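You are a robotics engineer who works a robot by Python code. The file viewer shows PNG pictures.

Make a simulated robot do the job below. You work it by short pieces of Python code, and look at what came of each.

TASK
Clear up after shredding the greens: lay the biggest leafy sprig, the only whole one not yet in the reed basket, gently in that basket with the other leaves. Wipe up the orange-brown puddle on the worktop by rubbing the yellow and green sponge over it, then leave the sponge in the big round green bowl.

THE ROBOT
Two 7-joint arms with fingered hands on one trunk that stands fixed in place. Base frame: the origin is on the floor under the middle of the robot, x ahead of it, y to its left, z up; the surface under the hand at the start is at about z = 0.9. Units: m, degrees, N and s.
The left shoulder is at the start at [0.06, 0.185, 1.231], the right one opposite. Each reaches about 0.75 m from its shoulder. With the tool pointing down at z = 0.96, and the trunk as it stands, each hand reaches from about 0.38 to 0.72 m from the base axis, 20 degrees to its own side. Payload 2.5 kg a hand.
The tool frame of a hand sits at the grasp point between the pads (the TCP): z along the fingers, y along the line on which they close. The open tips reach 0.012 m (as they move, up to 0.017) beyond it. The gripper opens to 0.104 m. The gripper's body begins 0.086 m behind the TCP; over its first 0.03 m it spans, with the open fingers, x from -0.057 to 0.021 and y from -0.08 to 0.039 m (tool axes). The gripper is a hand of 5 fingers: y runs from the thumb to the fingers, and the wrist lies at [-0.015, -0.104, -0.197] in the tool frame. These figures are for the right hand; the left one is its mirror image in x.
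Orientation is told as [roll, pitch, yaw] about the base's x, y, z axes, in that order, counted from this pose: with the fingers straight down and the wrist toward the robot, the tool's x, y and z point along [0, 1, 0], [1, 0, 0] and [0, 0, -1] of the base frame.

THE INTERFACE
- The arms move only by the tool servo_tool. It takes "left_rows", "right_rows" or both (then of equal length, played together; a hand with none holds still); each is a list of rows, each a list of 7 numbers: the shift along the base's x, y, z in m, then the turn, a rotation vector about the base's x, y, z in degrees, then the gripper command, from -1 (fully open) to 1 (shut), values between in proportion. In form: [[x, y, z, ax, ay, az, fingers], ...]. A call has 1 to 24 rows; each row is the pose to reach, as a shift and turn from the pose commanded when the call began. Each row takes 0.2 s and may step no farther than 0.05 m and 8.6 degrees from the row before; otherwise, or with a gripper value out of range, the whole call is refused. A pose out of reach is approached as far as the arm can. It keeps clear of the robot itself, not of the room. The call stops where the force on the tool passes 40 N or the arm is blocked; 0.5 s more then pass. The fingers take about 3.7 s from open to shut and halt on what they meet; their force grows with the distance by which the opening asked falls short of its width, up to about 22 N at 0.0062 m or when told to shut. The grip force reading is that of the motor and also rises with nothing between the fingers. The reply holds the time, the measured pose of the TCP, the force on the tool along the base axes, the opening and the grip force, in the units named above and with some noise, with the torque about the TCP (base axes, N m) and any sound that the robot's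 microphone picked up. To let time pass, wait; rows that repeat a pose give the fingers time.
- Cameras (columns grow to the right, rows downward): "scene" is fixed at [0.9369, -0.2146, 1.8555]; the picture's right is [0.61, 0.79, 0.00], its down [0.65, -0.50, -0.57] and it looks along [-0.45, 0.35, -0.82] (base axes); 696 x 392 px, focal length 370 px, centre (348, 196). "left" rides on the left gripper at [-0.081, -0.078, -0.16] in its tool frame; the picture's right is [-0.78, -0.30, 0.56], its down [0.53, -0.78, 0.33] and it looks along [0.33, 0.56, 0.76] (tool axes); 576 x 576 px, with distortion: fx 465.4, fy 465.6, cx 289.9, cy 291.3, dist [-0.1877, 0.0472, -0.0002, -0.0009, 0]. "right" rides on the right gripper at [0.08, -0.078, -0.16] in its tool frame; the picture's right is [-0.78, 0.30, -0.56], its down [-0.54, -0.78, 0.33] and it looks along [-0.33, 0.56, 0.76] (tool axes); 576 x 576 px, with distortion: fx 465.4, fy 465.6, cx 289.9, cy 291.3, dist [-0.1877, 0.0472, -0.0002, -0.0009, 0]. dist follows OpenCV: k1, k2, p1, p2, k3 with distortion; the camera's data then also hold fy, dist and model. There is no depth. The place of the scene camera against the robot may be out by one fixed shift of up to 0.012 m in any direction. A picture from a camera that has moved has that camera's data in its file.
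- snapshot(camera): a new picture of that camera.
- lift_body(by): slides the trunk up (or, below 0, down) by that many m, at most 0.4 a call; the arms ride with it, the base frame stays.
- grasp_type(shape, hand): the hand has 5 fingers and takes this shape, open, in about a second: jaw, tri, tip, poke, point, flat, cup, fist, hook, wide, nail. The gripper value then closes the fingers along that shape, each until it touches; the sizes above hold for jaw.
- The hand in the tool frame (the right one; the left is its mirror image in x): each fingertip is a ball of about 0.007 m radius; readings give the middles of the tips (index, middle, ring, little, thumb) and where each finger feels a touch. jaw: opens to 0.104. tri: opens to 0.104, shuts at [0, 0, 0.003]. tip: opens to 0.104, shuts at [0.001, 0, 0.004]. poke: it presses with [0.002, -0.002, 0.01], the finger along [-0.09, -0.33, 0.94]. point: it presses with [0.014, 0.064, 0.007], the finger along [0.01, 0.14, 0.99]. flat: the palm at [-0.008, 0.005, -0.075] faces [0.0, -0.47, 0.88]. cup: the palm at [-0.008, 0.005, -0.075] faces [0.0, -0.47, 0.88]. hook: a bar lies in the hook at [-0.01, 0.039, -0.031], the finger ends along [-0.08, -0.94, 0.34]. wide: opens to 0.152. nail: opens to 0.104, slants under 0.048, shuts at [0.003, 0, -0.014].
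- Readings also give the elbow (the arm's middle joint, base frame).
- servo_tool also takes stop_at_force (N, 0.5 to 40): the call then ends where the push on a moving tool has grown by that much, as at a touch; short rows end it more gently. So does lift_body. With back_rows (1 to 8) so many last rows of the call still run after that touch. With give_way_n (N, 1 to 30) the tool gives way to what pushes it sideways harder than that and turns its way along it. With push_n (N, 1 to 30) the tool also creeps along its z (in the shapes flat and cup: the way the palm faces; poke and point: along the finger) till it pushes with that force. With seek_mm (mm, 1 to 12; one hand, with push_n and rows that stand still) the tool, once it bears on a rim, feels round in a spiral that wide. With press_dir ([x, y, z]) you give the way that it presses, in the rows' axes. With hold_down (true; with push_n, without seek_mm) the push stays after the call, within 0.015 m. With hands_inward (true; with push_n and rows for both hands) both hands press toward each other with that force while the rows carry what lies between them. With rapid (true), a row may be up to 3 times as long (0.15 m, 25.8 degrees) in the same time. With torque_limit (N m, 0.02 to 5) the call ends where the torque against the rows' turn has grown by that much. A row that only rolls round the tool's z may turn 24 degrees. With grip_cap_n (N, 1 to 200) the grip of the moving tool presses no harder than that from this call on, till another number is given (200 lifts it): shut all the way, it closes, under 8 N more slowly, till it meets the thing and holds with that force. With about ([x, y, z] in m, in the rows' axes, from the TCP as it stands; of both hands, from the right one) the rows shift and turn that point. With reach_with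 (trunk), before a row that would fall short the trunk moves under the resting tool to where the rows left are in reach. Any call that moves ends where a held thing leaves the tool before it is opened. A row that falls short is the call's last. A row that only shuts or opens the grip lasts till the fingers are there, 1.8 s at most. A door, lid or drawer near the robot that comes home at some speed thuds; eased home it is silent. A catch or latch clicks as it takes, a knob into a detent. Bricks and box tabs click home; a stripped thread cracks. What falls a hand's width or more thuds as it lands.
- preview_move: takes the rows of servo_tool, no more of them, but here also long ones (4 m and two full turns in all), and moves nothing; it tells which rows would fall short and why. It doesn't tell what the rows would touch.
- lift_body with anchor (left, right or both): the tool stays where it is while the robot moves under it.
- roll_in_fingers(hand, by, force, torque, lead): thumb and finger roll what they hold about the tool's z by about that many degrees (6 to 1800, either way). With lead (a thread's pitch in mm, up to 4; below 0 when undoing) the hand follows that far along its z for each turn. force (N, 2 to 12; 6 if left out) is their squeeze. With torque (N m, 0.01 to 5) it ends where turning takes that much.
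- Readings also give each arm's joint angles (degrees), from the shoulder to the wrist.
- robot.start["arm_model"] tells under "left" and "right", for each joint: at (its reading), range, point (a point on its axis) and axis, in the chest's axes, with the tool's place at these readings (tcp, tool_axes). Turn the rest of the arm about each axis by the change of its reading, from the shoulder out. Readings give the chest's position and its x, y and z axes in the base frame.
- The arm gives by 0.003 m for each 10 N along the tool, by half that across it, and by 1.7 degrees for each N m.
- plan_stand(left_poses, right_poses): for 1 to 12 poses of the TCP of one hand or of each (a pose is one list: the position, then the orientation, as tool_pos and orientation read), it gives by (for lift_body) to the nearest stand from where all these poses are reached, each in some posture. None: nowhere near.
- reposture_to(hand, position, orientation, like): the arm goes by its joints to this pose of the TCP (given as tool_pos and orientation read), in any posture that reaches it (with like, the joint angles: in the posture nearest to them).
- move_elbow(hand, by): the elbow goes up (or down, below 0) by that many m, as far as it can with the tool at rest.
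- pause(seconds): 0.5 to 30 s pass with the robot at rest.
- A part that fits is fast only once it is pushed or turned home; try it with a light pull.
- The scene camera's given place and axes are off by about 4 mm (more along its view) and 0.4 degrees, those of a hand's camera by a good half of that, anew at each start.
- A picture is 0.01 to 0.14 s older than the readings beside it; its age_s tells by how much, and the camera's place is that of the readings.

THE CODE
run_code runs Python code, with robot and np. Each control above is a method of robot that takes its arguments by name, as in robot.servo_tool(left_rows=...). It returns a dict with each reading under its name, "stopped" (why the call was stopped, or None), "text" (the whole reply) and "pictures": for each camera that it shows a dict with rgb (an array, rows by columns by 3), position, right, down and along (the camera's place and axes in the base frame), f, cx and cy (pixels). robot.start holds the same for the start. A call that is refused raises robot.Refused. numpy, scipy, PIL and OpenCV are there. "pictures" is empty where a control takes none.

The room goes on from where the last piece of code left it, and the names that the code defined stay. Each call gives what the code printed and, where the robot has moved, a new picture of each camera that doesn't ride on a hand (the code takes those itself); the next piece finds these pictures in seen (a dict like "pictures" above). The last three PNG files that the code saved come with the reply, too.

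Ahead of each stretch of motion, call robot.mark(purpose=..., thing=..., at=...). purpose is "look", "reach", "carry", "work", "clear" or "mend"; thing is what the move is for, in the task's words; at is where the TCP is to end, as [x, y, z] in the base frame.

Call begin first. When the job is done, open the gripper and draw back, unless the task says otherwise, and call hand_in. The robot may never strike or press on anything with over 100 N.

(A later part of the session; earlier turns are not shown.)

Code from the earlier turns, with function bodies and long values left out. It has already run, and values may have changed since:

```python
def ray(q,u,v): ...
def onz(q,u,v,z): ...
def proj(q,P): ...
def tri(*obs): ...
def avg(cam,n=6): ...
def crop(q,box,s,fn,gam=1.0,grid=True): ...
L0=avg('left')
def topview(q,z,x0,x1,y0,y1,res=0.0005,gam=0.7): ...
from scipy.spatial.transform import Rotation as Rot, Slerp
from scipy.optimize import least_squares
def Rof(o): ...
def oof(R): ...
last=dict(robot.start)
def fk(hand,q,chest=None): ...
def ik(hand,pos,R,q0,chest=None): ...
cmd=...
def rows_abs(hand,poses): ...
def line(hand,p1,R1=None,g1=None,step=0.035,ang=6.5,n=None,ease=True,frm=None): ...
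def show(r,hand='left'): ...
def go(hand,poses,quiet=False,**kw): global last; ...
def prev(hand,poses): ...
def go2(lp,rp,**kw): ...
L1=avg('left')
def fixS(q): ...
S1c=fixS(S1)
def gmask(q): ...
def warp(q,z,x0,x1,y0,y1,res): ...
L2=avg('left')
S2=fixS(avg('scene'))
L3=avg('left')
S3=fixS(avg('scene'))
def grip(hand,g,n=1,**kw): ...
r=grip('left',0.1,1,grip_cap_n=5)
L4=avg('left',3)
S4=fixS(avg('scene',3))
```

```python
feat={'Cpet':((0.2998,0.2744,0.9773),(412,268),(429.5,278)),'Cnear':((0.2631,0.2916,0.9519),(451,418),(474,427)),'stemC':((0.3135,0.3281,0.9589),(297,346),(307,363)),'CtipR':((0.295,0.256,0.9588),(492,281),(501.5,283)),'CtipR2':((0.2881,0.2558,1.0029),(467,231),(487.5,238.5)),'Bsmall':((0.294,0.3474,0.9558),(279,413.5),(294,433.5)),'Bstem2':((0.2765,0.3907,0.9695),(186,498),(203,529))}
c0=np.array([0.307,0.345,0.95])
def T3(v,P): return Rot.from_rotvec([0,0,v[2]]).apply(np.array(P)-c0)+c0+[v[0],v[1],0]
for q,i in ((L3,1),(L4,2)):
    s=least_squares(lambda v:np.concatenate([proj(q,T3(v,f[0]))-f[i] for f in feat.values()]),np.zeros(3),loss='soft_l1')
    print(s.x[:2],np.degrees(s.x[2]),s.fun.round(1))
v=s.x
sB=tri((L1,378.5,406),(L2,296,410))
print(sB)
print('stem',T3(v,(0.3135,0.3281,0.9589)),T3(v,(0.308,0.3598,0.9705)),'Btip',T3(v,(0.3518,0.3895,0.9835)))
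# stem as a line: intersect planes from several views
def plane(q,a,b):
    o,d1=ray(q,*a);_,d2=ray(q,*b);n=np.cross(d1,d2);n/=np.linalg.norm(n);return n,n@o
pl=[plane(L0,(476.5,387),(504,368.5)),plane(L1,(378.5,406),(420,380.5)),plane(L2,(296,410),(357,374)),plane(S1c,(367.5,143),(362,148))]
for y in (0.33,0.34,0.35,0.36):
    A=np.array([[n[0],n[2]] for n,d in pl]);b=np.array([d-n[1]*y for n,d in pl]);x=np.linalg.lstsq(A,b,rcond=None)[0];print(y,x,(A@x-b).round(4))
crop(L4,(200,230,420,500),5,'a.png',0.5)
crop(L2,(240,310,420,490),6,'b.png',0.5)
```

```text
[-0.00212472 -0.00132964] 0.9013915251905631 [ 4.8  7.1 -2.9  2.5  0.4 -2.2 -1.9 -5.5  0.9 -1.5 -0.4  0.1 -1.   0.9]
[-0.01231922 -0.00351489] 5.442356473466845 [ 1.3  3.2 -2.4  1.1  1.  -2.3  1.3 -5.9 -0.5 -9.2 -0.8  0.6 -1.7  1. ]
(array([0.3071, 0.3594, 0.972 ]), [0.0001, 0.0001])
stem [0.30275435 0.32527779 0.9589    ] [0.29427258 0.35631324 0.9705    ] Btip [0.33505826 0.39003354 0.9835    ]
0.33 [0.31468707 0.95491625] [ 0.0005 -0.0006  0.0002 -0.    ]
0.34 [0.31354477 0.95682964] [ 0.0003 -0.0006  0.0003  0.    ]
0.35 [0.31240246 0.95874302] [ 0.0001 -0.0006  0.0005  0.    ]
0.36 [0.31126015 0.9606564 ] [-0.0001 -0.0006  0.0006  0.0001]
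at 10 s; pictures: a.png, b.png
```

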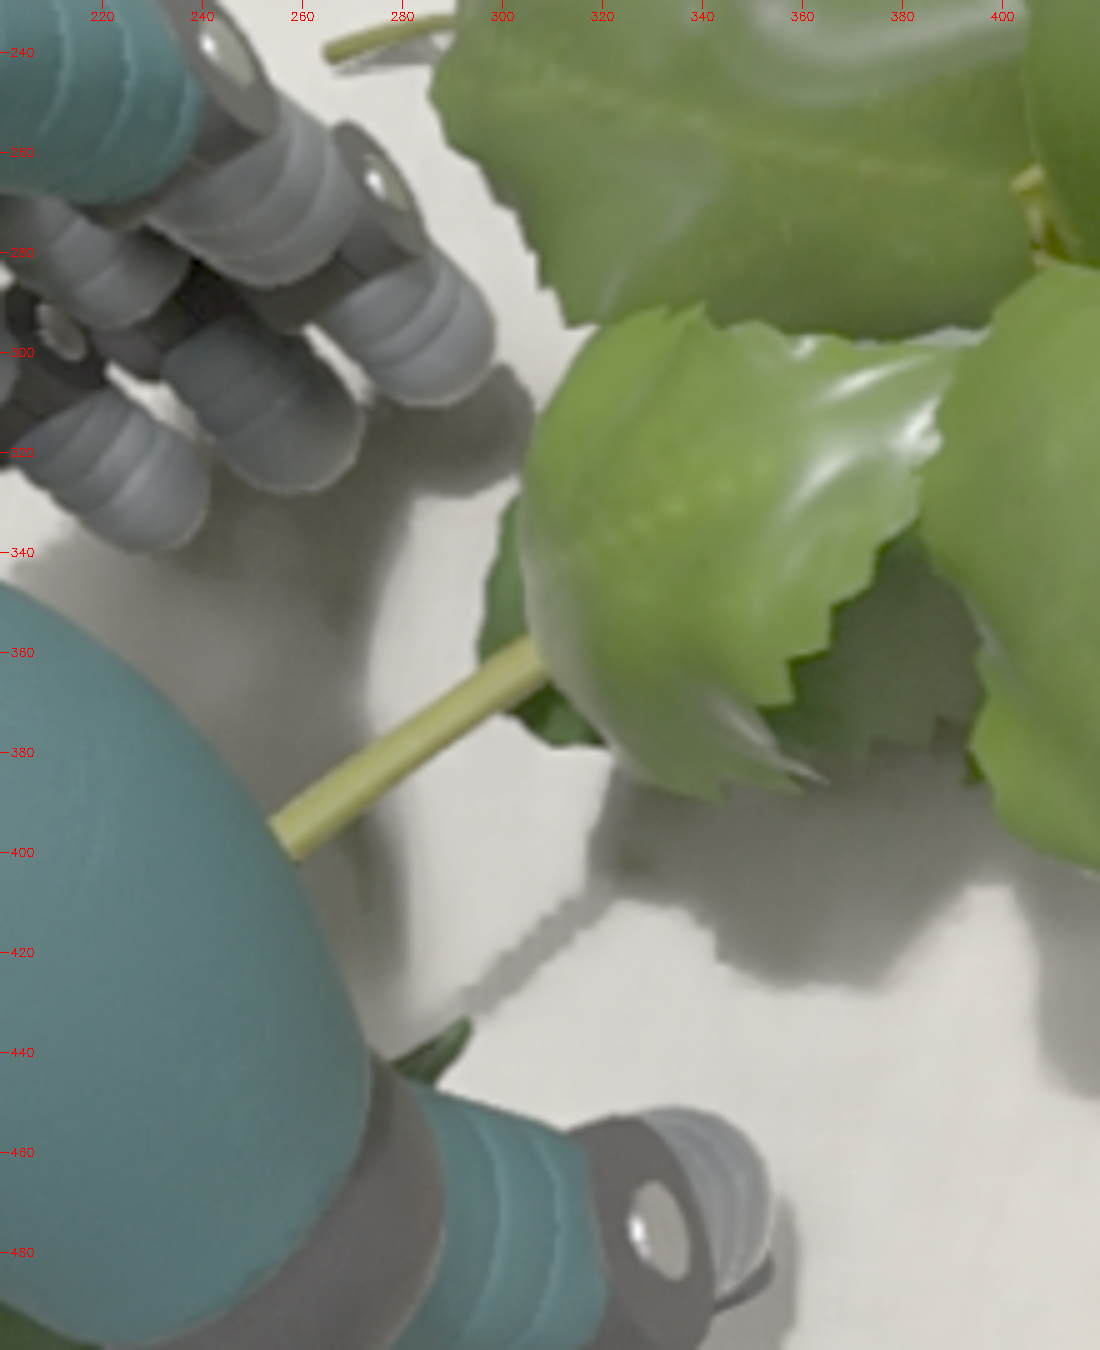

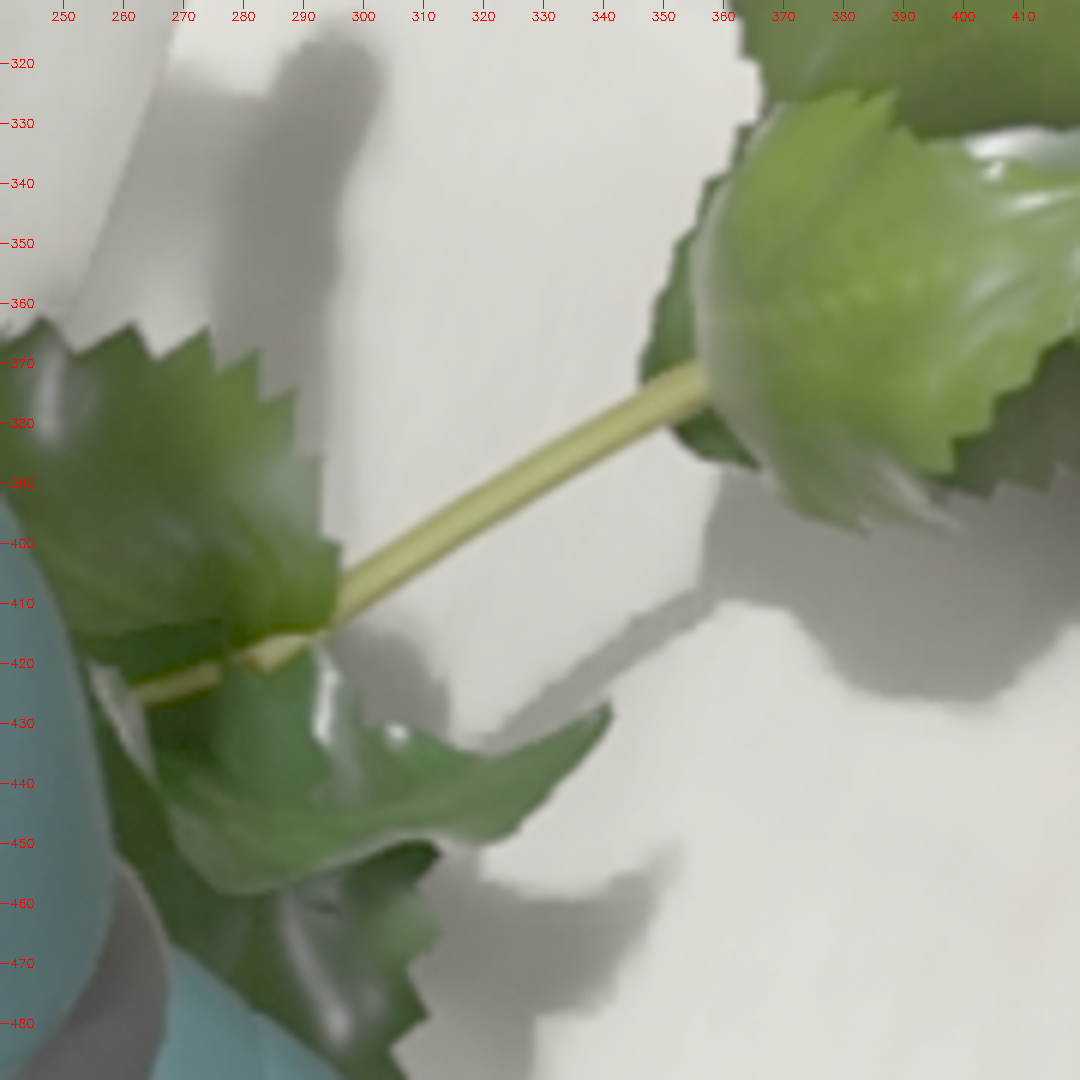

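```python
robot.mark(purpose='reach',thing='biggest leafy sprig',at=[0.307,0.340,0.954])
P=line('left',[0.307,0.340,0.954],g1=0.6,n=4,ease=False)
P+= [(P[-1][0],P[-1][1],1.0)]
r=go('left',P,grip_cap_n=5)
L5=avg('left',3);S5=fixS(avg('scene',3))
crop(L5,(0,0,576,576),2,'a.png',0.6)
crop(S5,(315,85,415,195),10,'b.png',0.6)
```

```text
stopped None t 12.1 {'tool_pos': [0.3057, 0.3387, 0.9552], 'orientation': [-0.1, 0.0, 0.1], 'ft_force': [-1.1, 0.5, -0.3], 'torque': [0.0, 0.02, 0.0], 'gripper_width': 0.0289, 'grip_force': 0.0, 'shape': 'wide', 'fingertips': [[-0.006, 0.0199, 0.0027], [0.0105, 0.0224, 0.0036], [0.0283, 0.017, -0.0002], [0.0426, 0.02, -0.0119], [-0.0013, -0.0192, 0.0026]], 'joint angles': [60.9, 111.3, -90.0, 136.4, 46.2, -34.1, 49.3], 'elbow': [-0.0107, 0.4448, 1.2711], "joints allow a turn about the tool's z of": [10.0, -120.0]} chest [0.0018, 0.0019, 1.2297]
at 12 s; pictures: scene, a.png, b.png
```

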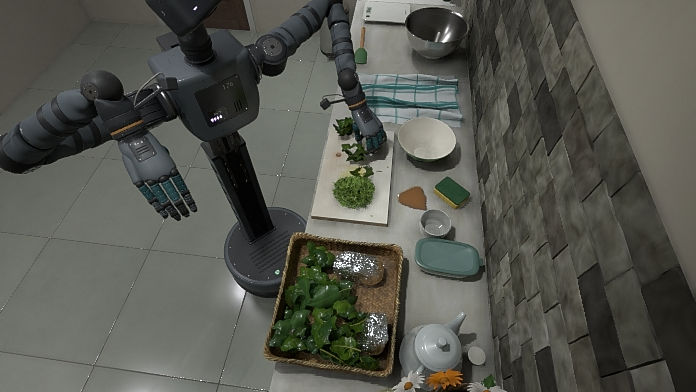

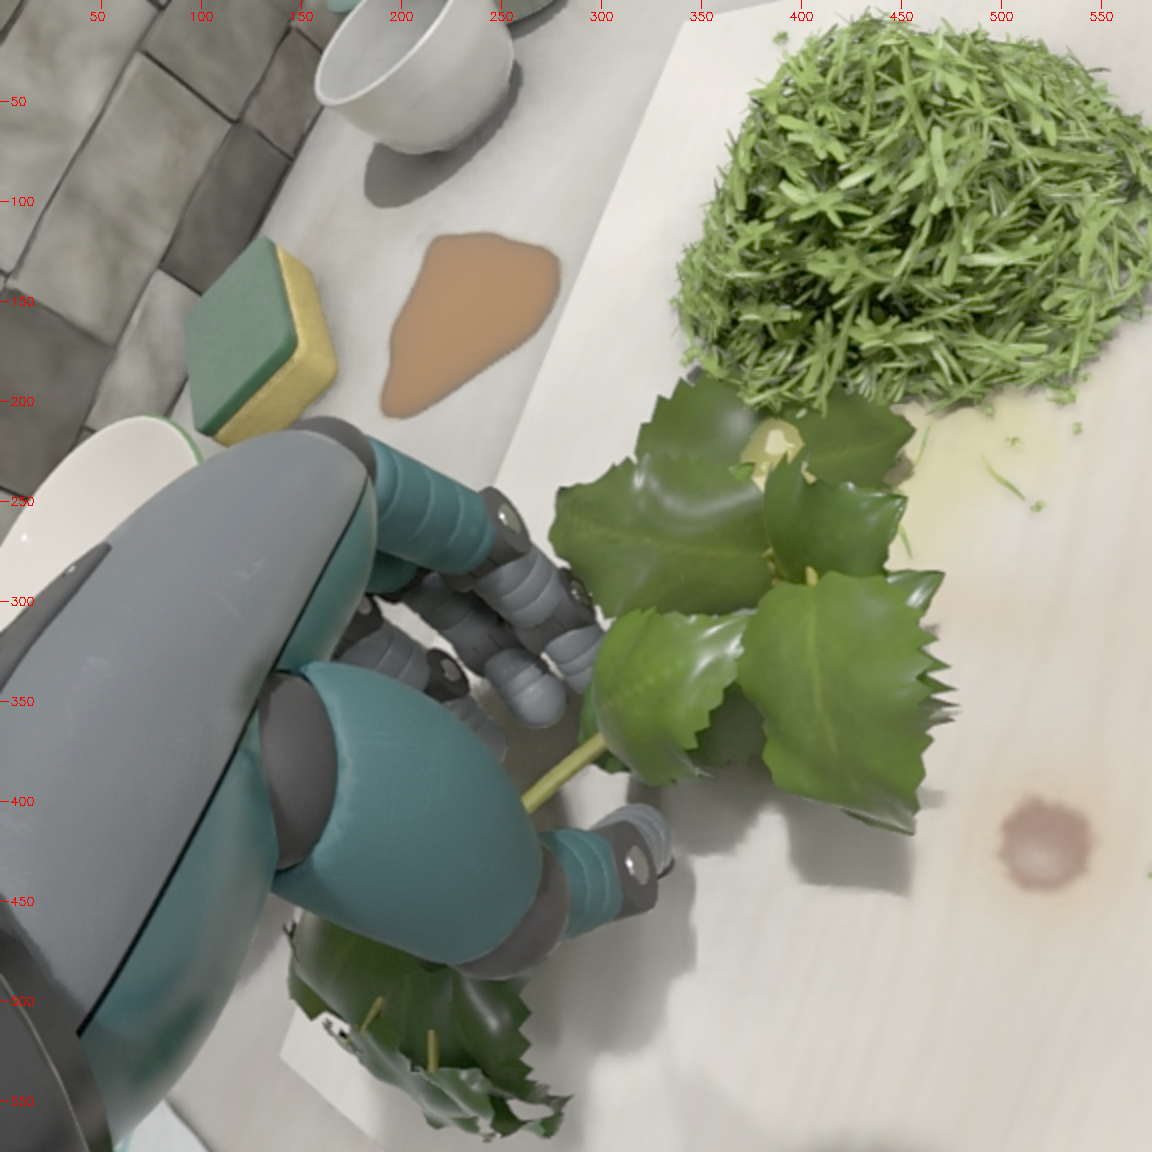

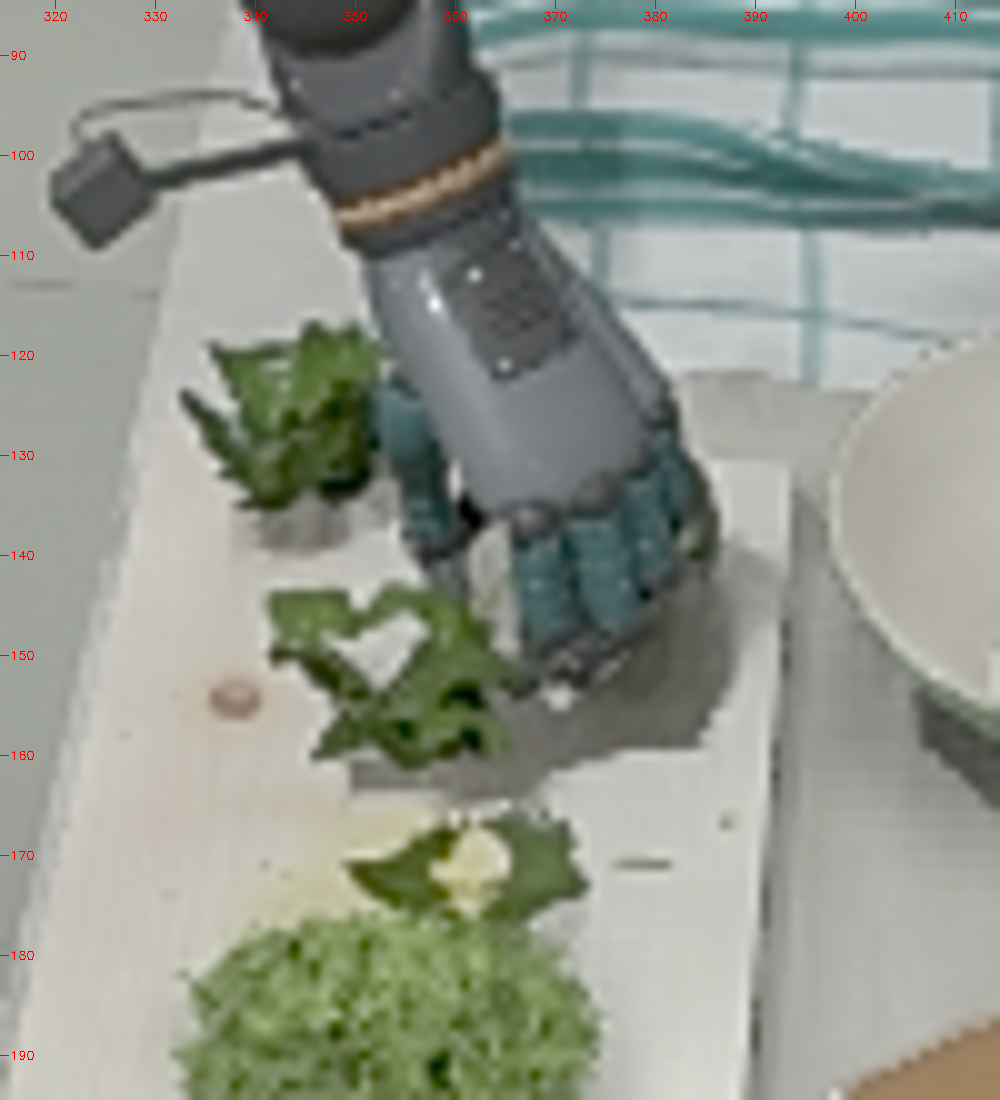

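```python
r=grip('left',1.0,1,grip_cap_n=5)
L6=avg('left',3);S6=fixS(avg('scene',3))
crop(L6,(0,0,576,576),2,'a.png',0.6)
crop(S6,(315,85,415,195),10,'b.png',0.6)
```

```text
resync; off [-0.0012 -0.0013  0.0012]
stopped stopped in row 1 (left hand): the held thing left the tool; the commanded pose is now the measured one t 12.8 {'tool_pos': [0.3058, 0.3387, 0.9552], 'orientation': [-0.1, 0.0, 0.1], 'ft_force': [0.5, -0.1, 0.2], 'mean force': [0.12, -0.17, 0.14], 'torque': [-0.03, 0.01, 0.01], 'gripper_width': 0.0143, 'grip_force': 0.1, 'shape': 'wide', 'fingertips': [[-0.0062, 0.0136, 0.0033], [0.011, 0.0124, 0.004], [0.0281, 0.0073, -0.0002], [0.0432, 0.0079, -0.0119], [-0.0004, -0.0149, 0.0025]], 'touch': [[-0.0111, 0.0144, -0.0033], None, None, [0.0505, 0.01, -0.0248], [-0.0029, -0.0094, -0.0007]], 'joint angles': [60.9, 111.3, -90.0, 136.4, 46.2, -34.1, 49.2], 'elbow': [-0.0107, 0.4448, 1.2711], "joints allow a turn about the tool's z of": [10.0, -30.0]} chest [0.0018, 0.0019, 1.2297]
at 13 s; pictures: scene, a.png, b.png
```

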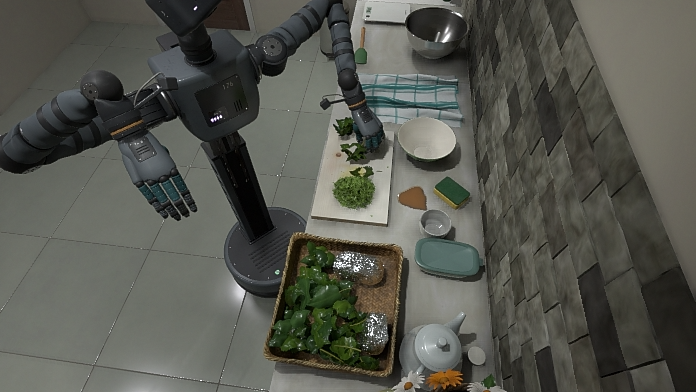

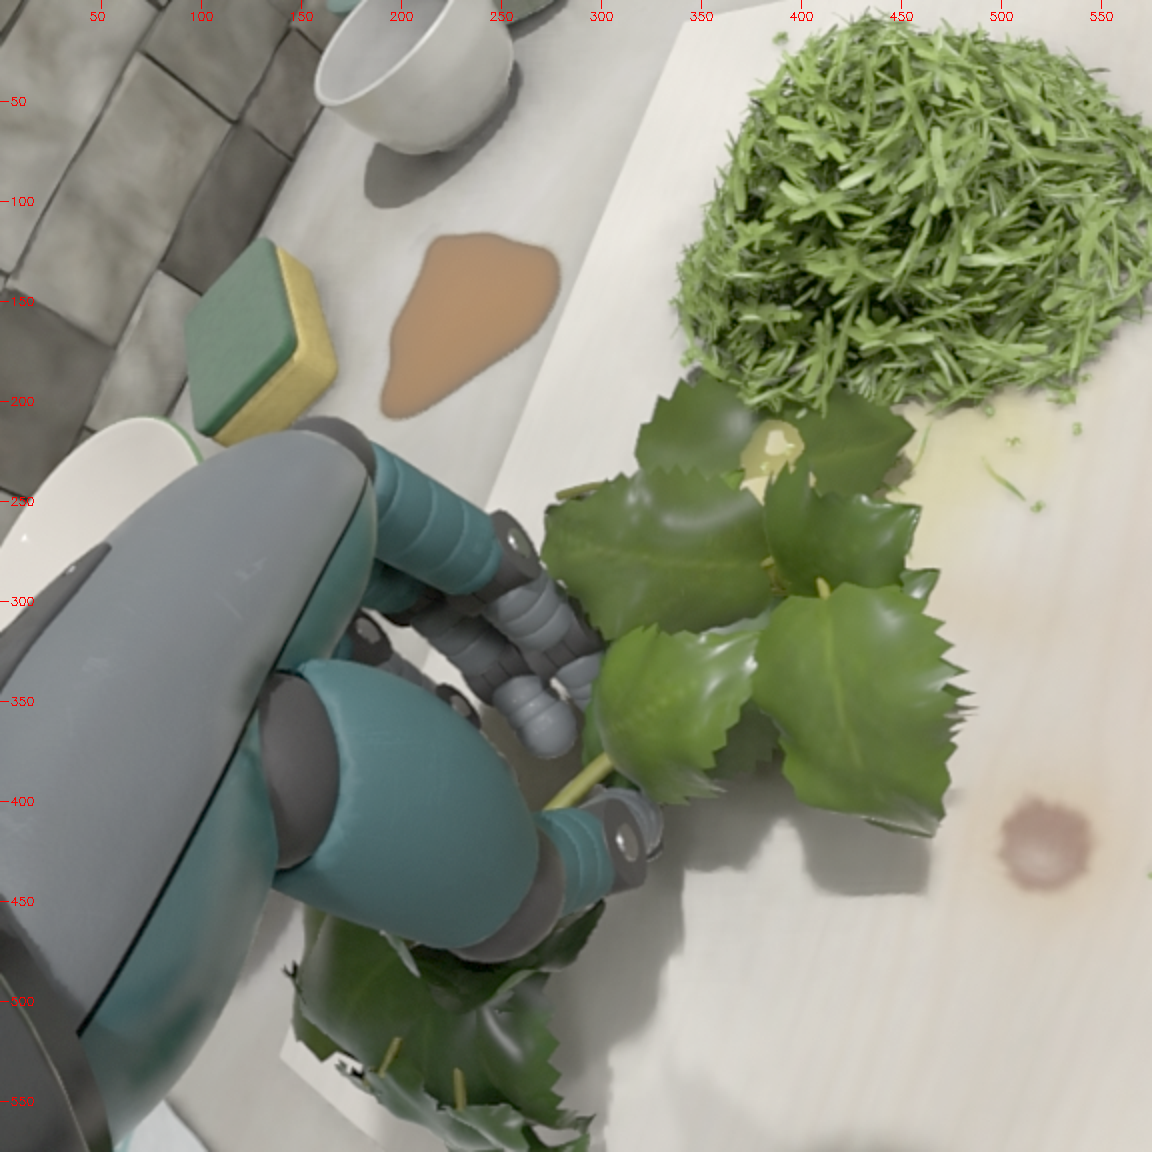

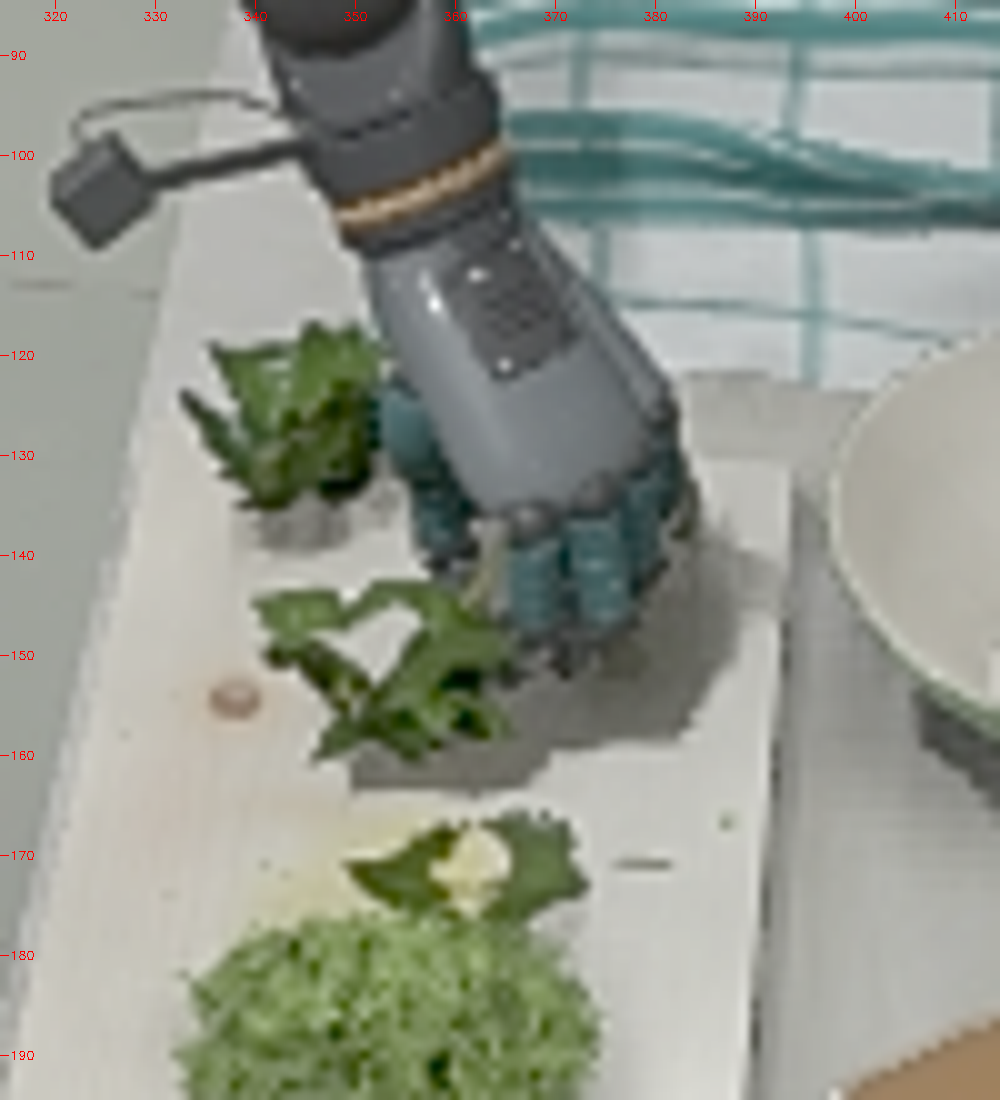

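```python
r=grip('left',1.0,1,grip_cap_n=5)
L6=avg('left',3);S6=fixS(avg('scene',3))
crop(L6,(0,0,576,576),2,'a.png',0.6)
crop(S6,(315,85,415,195),10,'b.png',0.6)
```

```text
stopped None t 13.5 {'tool_pos': [0.3057, 0.3387, 0.9551], 'orientation': [-0.1, 0.0, 0.1], 'ft_force': [-0.7, -0.1, 0.5], 'mean force': [0.09, 0.27, 0.18], 'torque': [-0.02, 0.02, -0.01], 'gripper_width': 0.0086, 'grip_force': 0.3, 'shape': 'wide', 'fingertips': [[-0.0057, 0.0111, 0.0042], [0.0107, 0.0058, 0.0026], [0.0283, 0.0042, 0.0002], [0.0432, 0.0079, -0.0119], [-0.0003, -0.0141, 0.0031]], 'touch': [[-0.0112, 0.0129, -0.0037], None, None, None, [-0.0009, -0.0102, -0.0049]], 'joint angles': [60.9, 111.3, -90.0, 136.4, 46.2, -34.0, 49.3], 'elbow': [-0.0107, 0.4448, 1.2711], "joints allow a turn about the tool's z of": [10.0, -30.0]} chest [0.0018, 0.0019, 1.2297]
at 14 s; pictures: scene, a.png, b.png
```

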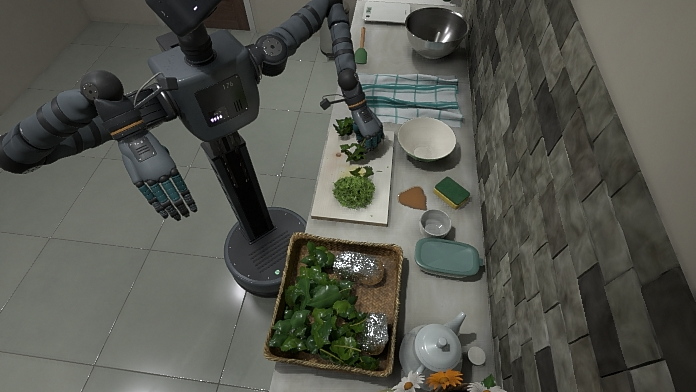

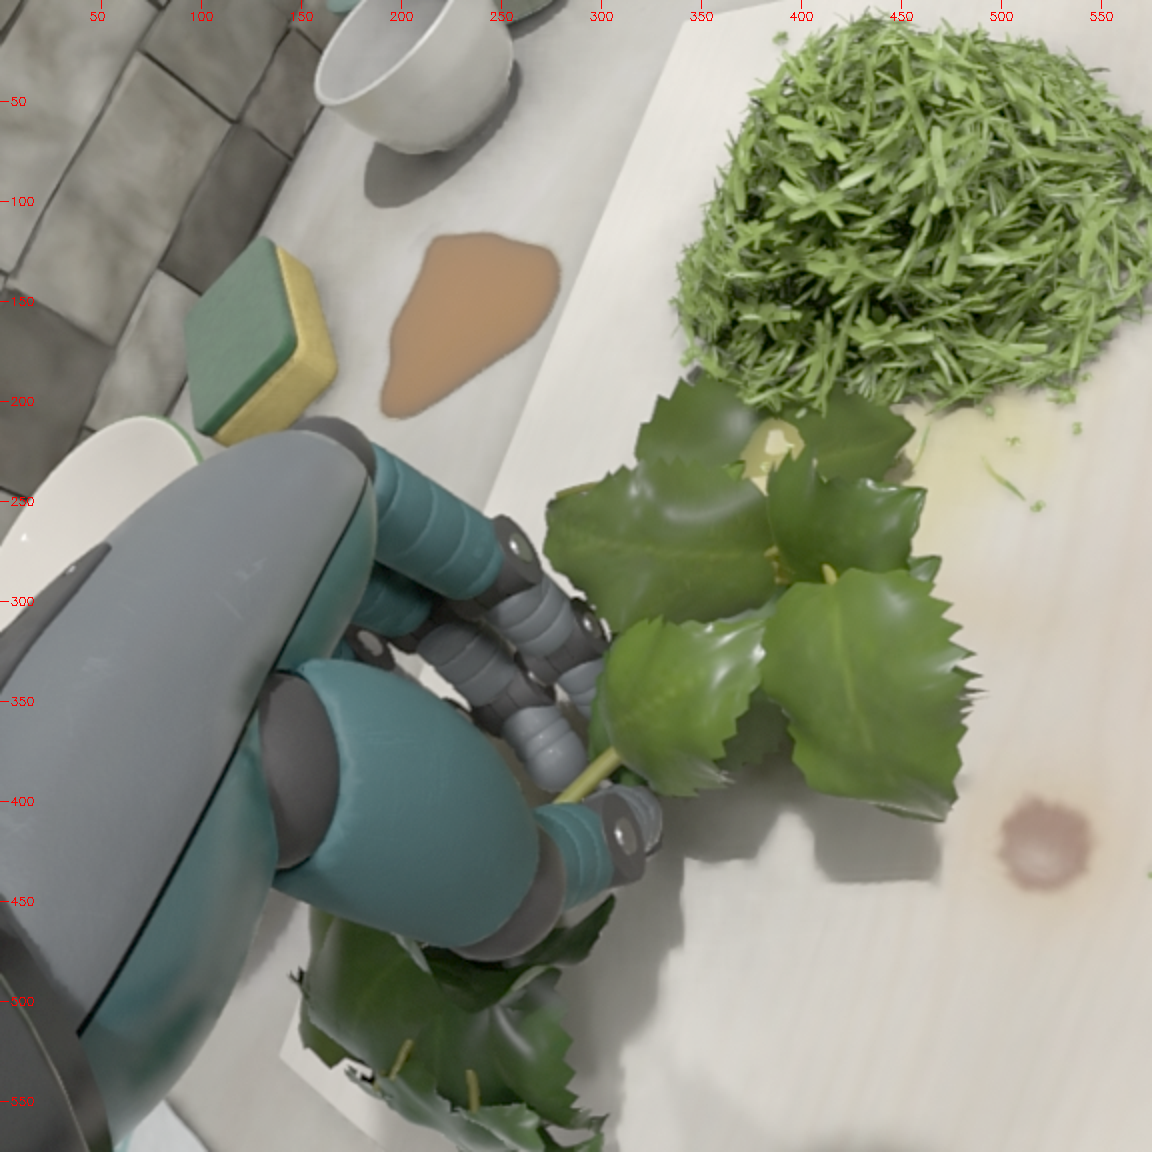

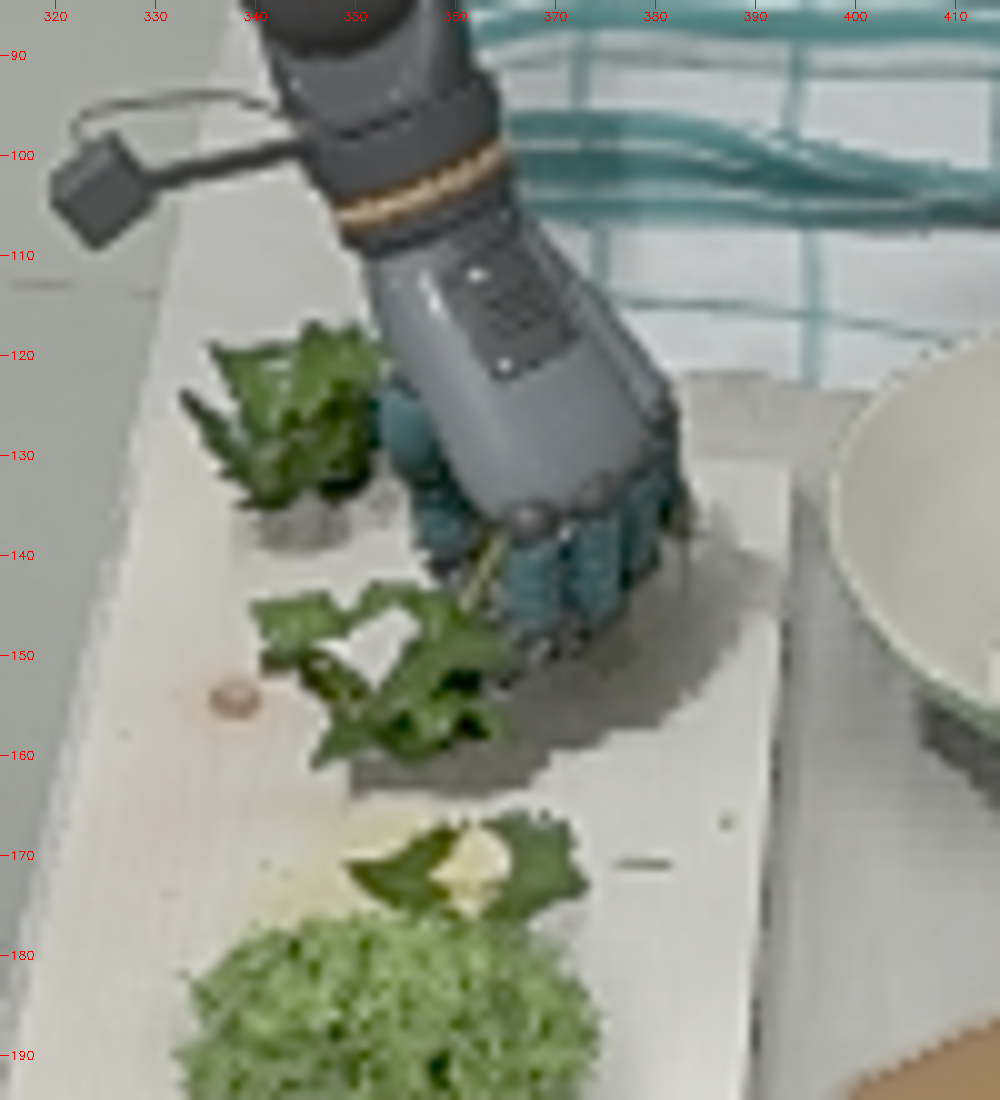

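```python
r=robot.pause(seconds=1.0); show(r); last.update({k:v for k,v in r.items() if k!='pictures'})
L6=avg('left',3);S6=fixS(avg('scene',3))
crop(L6,(0,0,576,576),2,'a.png',0.6)
crop(S6,(315,85,415,195),10,'b.png',0.6)
```

```text
stopped None t 14.5 {'tool_pos': [0.3057, 0.3387, 0.9552], 'orientation': [-0.1, 0.1, 0.1], 'ft_force': [-0.7, -0.4, 0.8], 'mean force': [0.14, 0.12, 0.38], 'torque': [0.04, 0.0, 0.02], 'gripper_width': 0.0047, 'grip_force': 3.9, 'shape': 'wide', 'fingertips': [[-0.0052, 0.011, 0.0038], [0.0117, 0.0056, 0.0044], [0.0281, 0.0034, -0.0008], [0.0432, 0.0067, -0.0126], [-0.0005, -0.0112, 0.0034]], 'touch': [[-0.0113, 0.013, -0.0053], None, None, [0.0474, 0.0091, -0.0248], [0.0, -0.0115, -0.0098]], 'joint angles': [60.9, 111.3, -90.0, 136.4, 46.2, -34.1, 49.3], 'elbow': [-0.0079, 0.4414, 1.2673]} chest [0.0018, 0.0019, 1.2297]
at 14 s; pictures: scene, a.png, b.png
```

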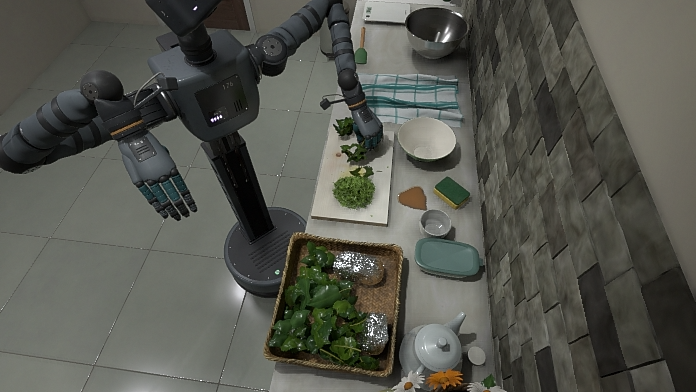

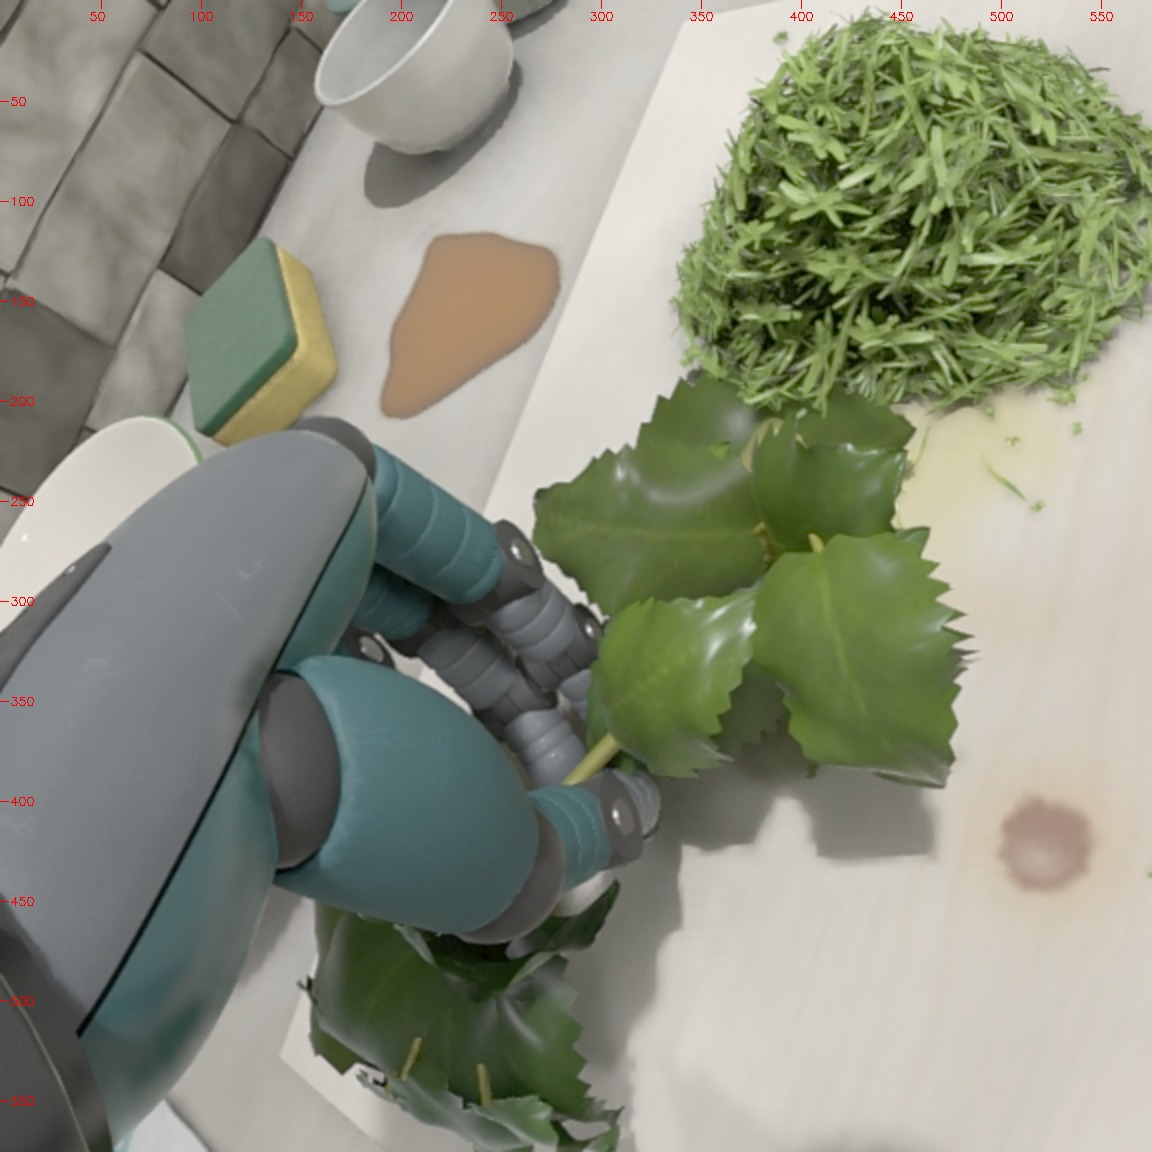

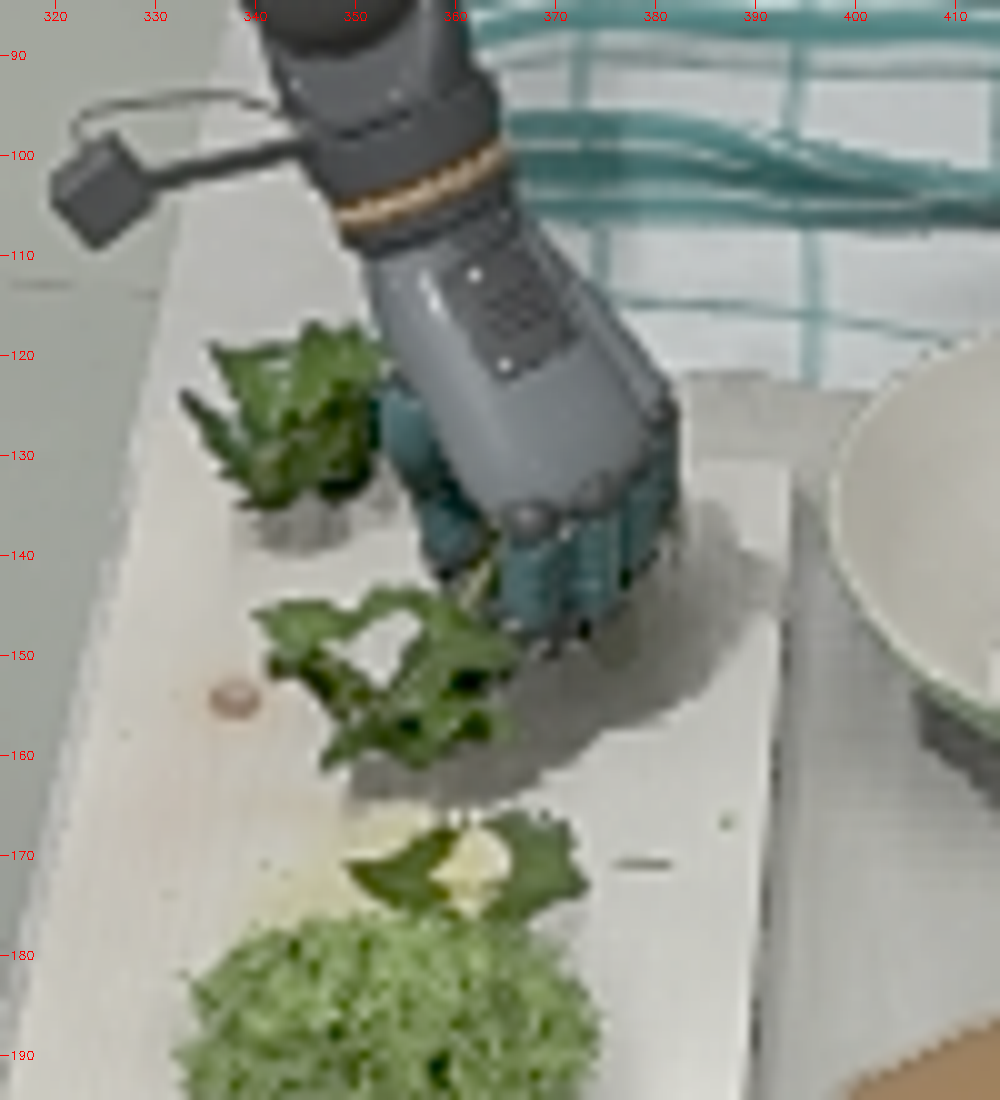

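```python
robot.mark(purpose='carry',thing='biggest leafy sprig',at=[0.65,-0.05,1.02])
cmd['left'][1]=Rof([0,0,0]) if False else cmd['left'][1]
p0=cmd['left'][0].copy();R=cmd['left'][1]
P=[(p0+[dx,0,dz],R,1.0) for dx,dz in [(0,0.005),(0,0.013),(0.001,0.023),(0.003,0.035),(0.006,0.048),(0.01,0.06),(0.014,0.07)]]
r=go('left',P)
L7=avg('left',3);S7=fixS(avg('scene',3))
crop(L7,(0,0,576,576),2,'a.png',0.6)
crop(S7,(315,85,415,195),10,'b.png',0.6)
```

```text
stopped None t 16.4 {'tool_pos': [0.32, 0.3385, 1.0248], 'orientation': [-0.1, 0.1, 0.1], 'ft_force': [0.3, 0.1, -0.5], 'torque': [0.01, 0.02, -0.02], 'gripper_width': 0.0048, 'grip_force': 3.6, 'shape': 'wide', 'fingertips': [[-0.0052, 0.011, 0.0038], [0.0117, 0.0056, 0.0044], [0.0281, 0.0034, -0.0008], [0.0428, 0.0068, -0.0116], [-0.0005, -0.0112, 0.0034]], 'touch': [[-0.011, 0.0132, -0.0063], None, None, [0.0485, 0.009, -0.0248], [0.0004, -0.011, -0.0114]], 'joint angles': [60.7, 114.8, -70.7, 137.5, 71.2, -43.6, 35.8], 'elbow': [-0.0198, 0.4382, 1.281], "joints allow a turn about the tool's z of": [210.0, -20.0]} chest [0.0019, 0.0019, 1.2297]
at 16 s; pictures: scene, a.png, b.png
```

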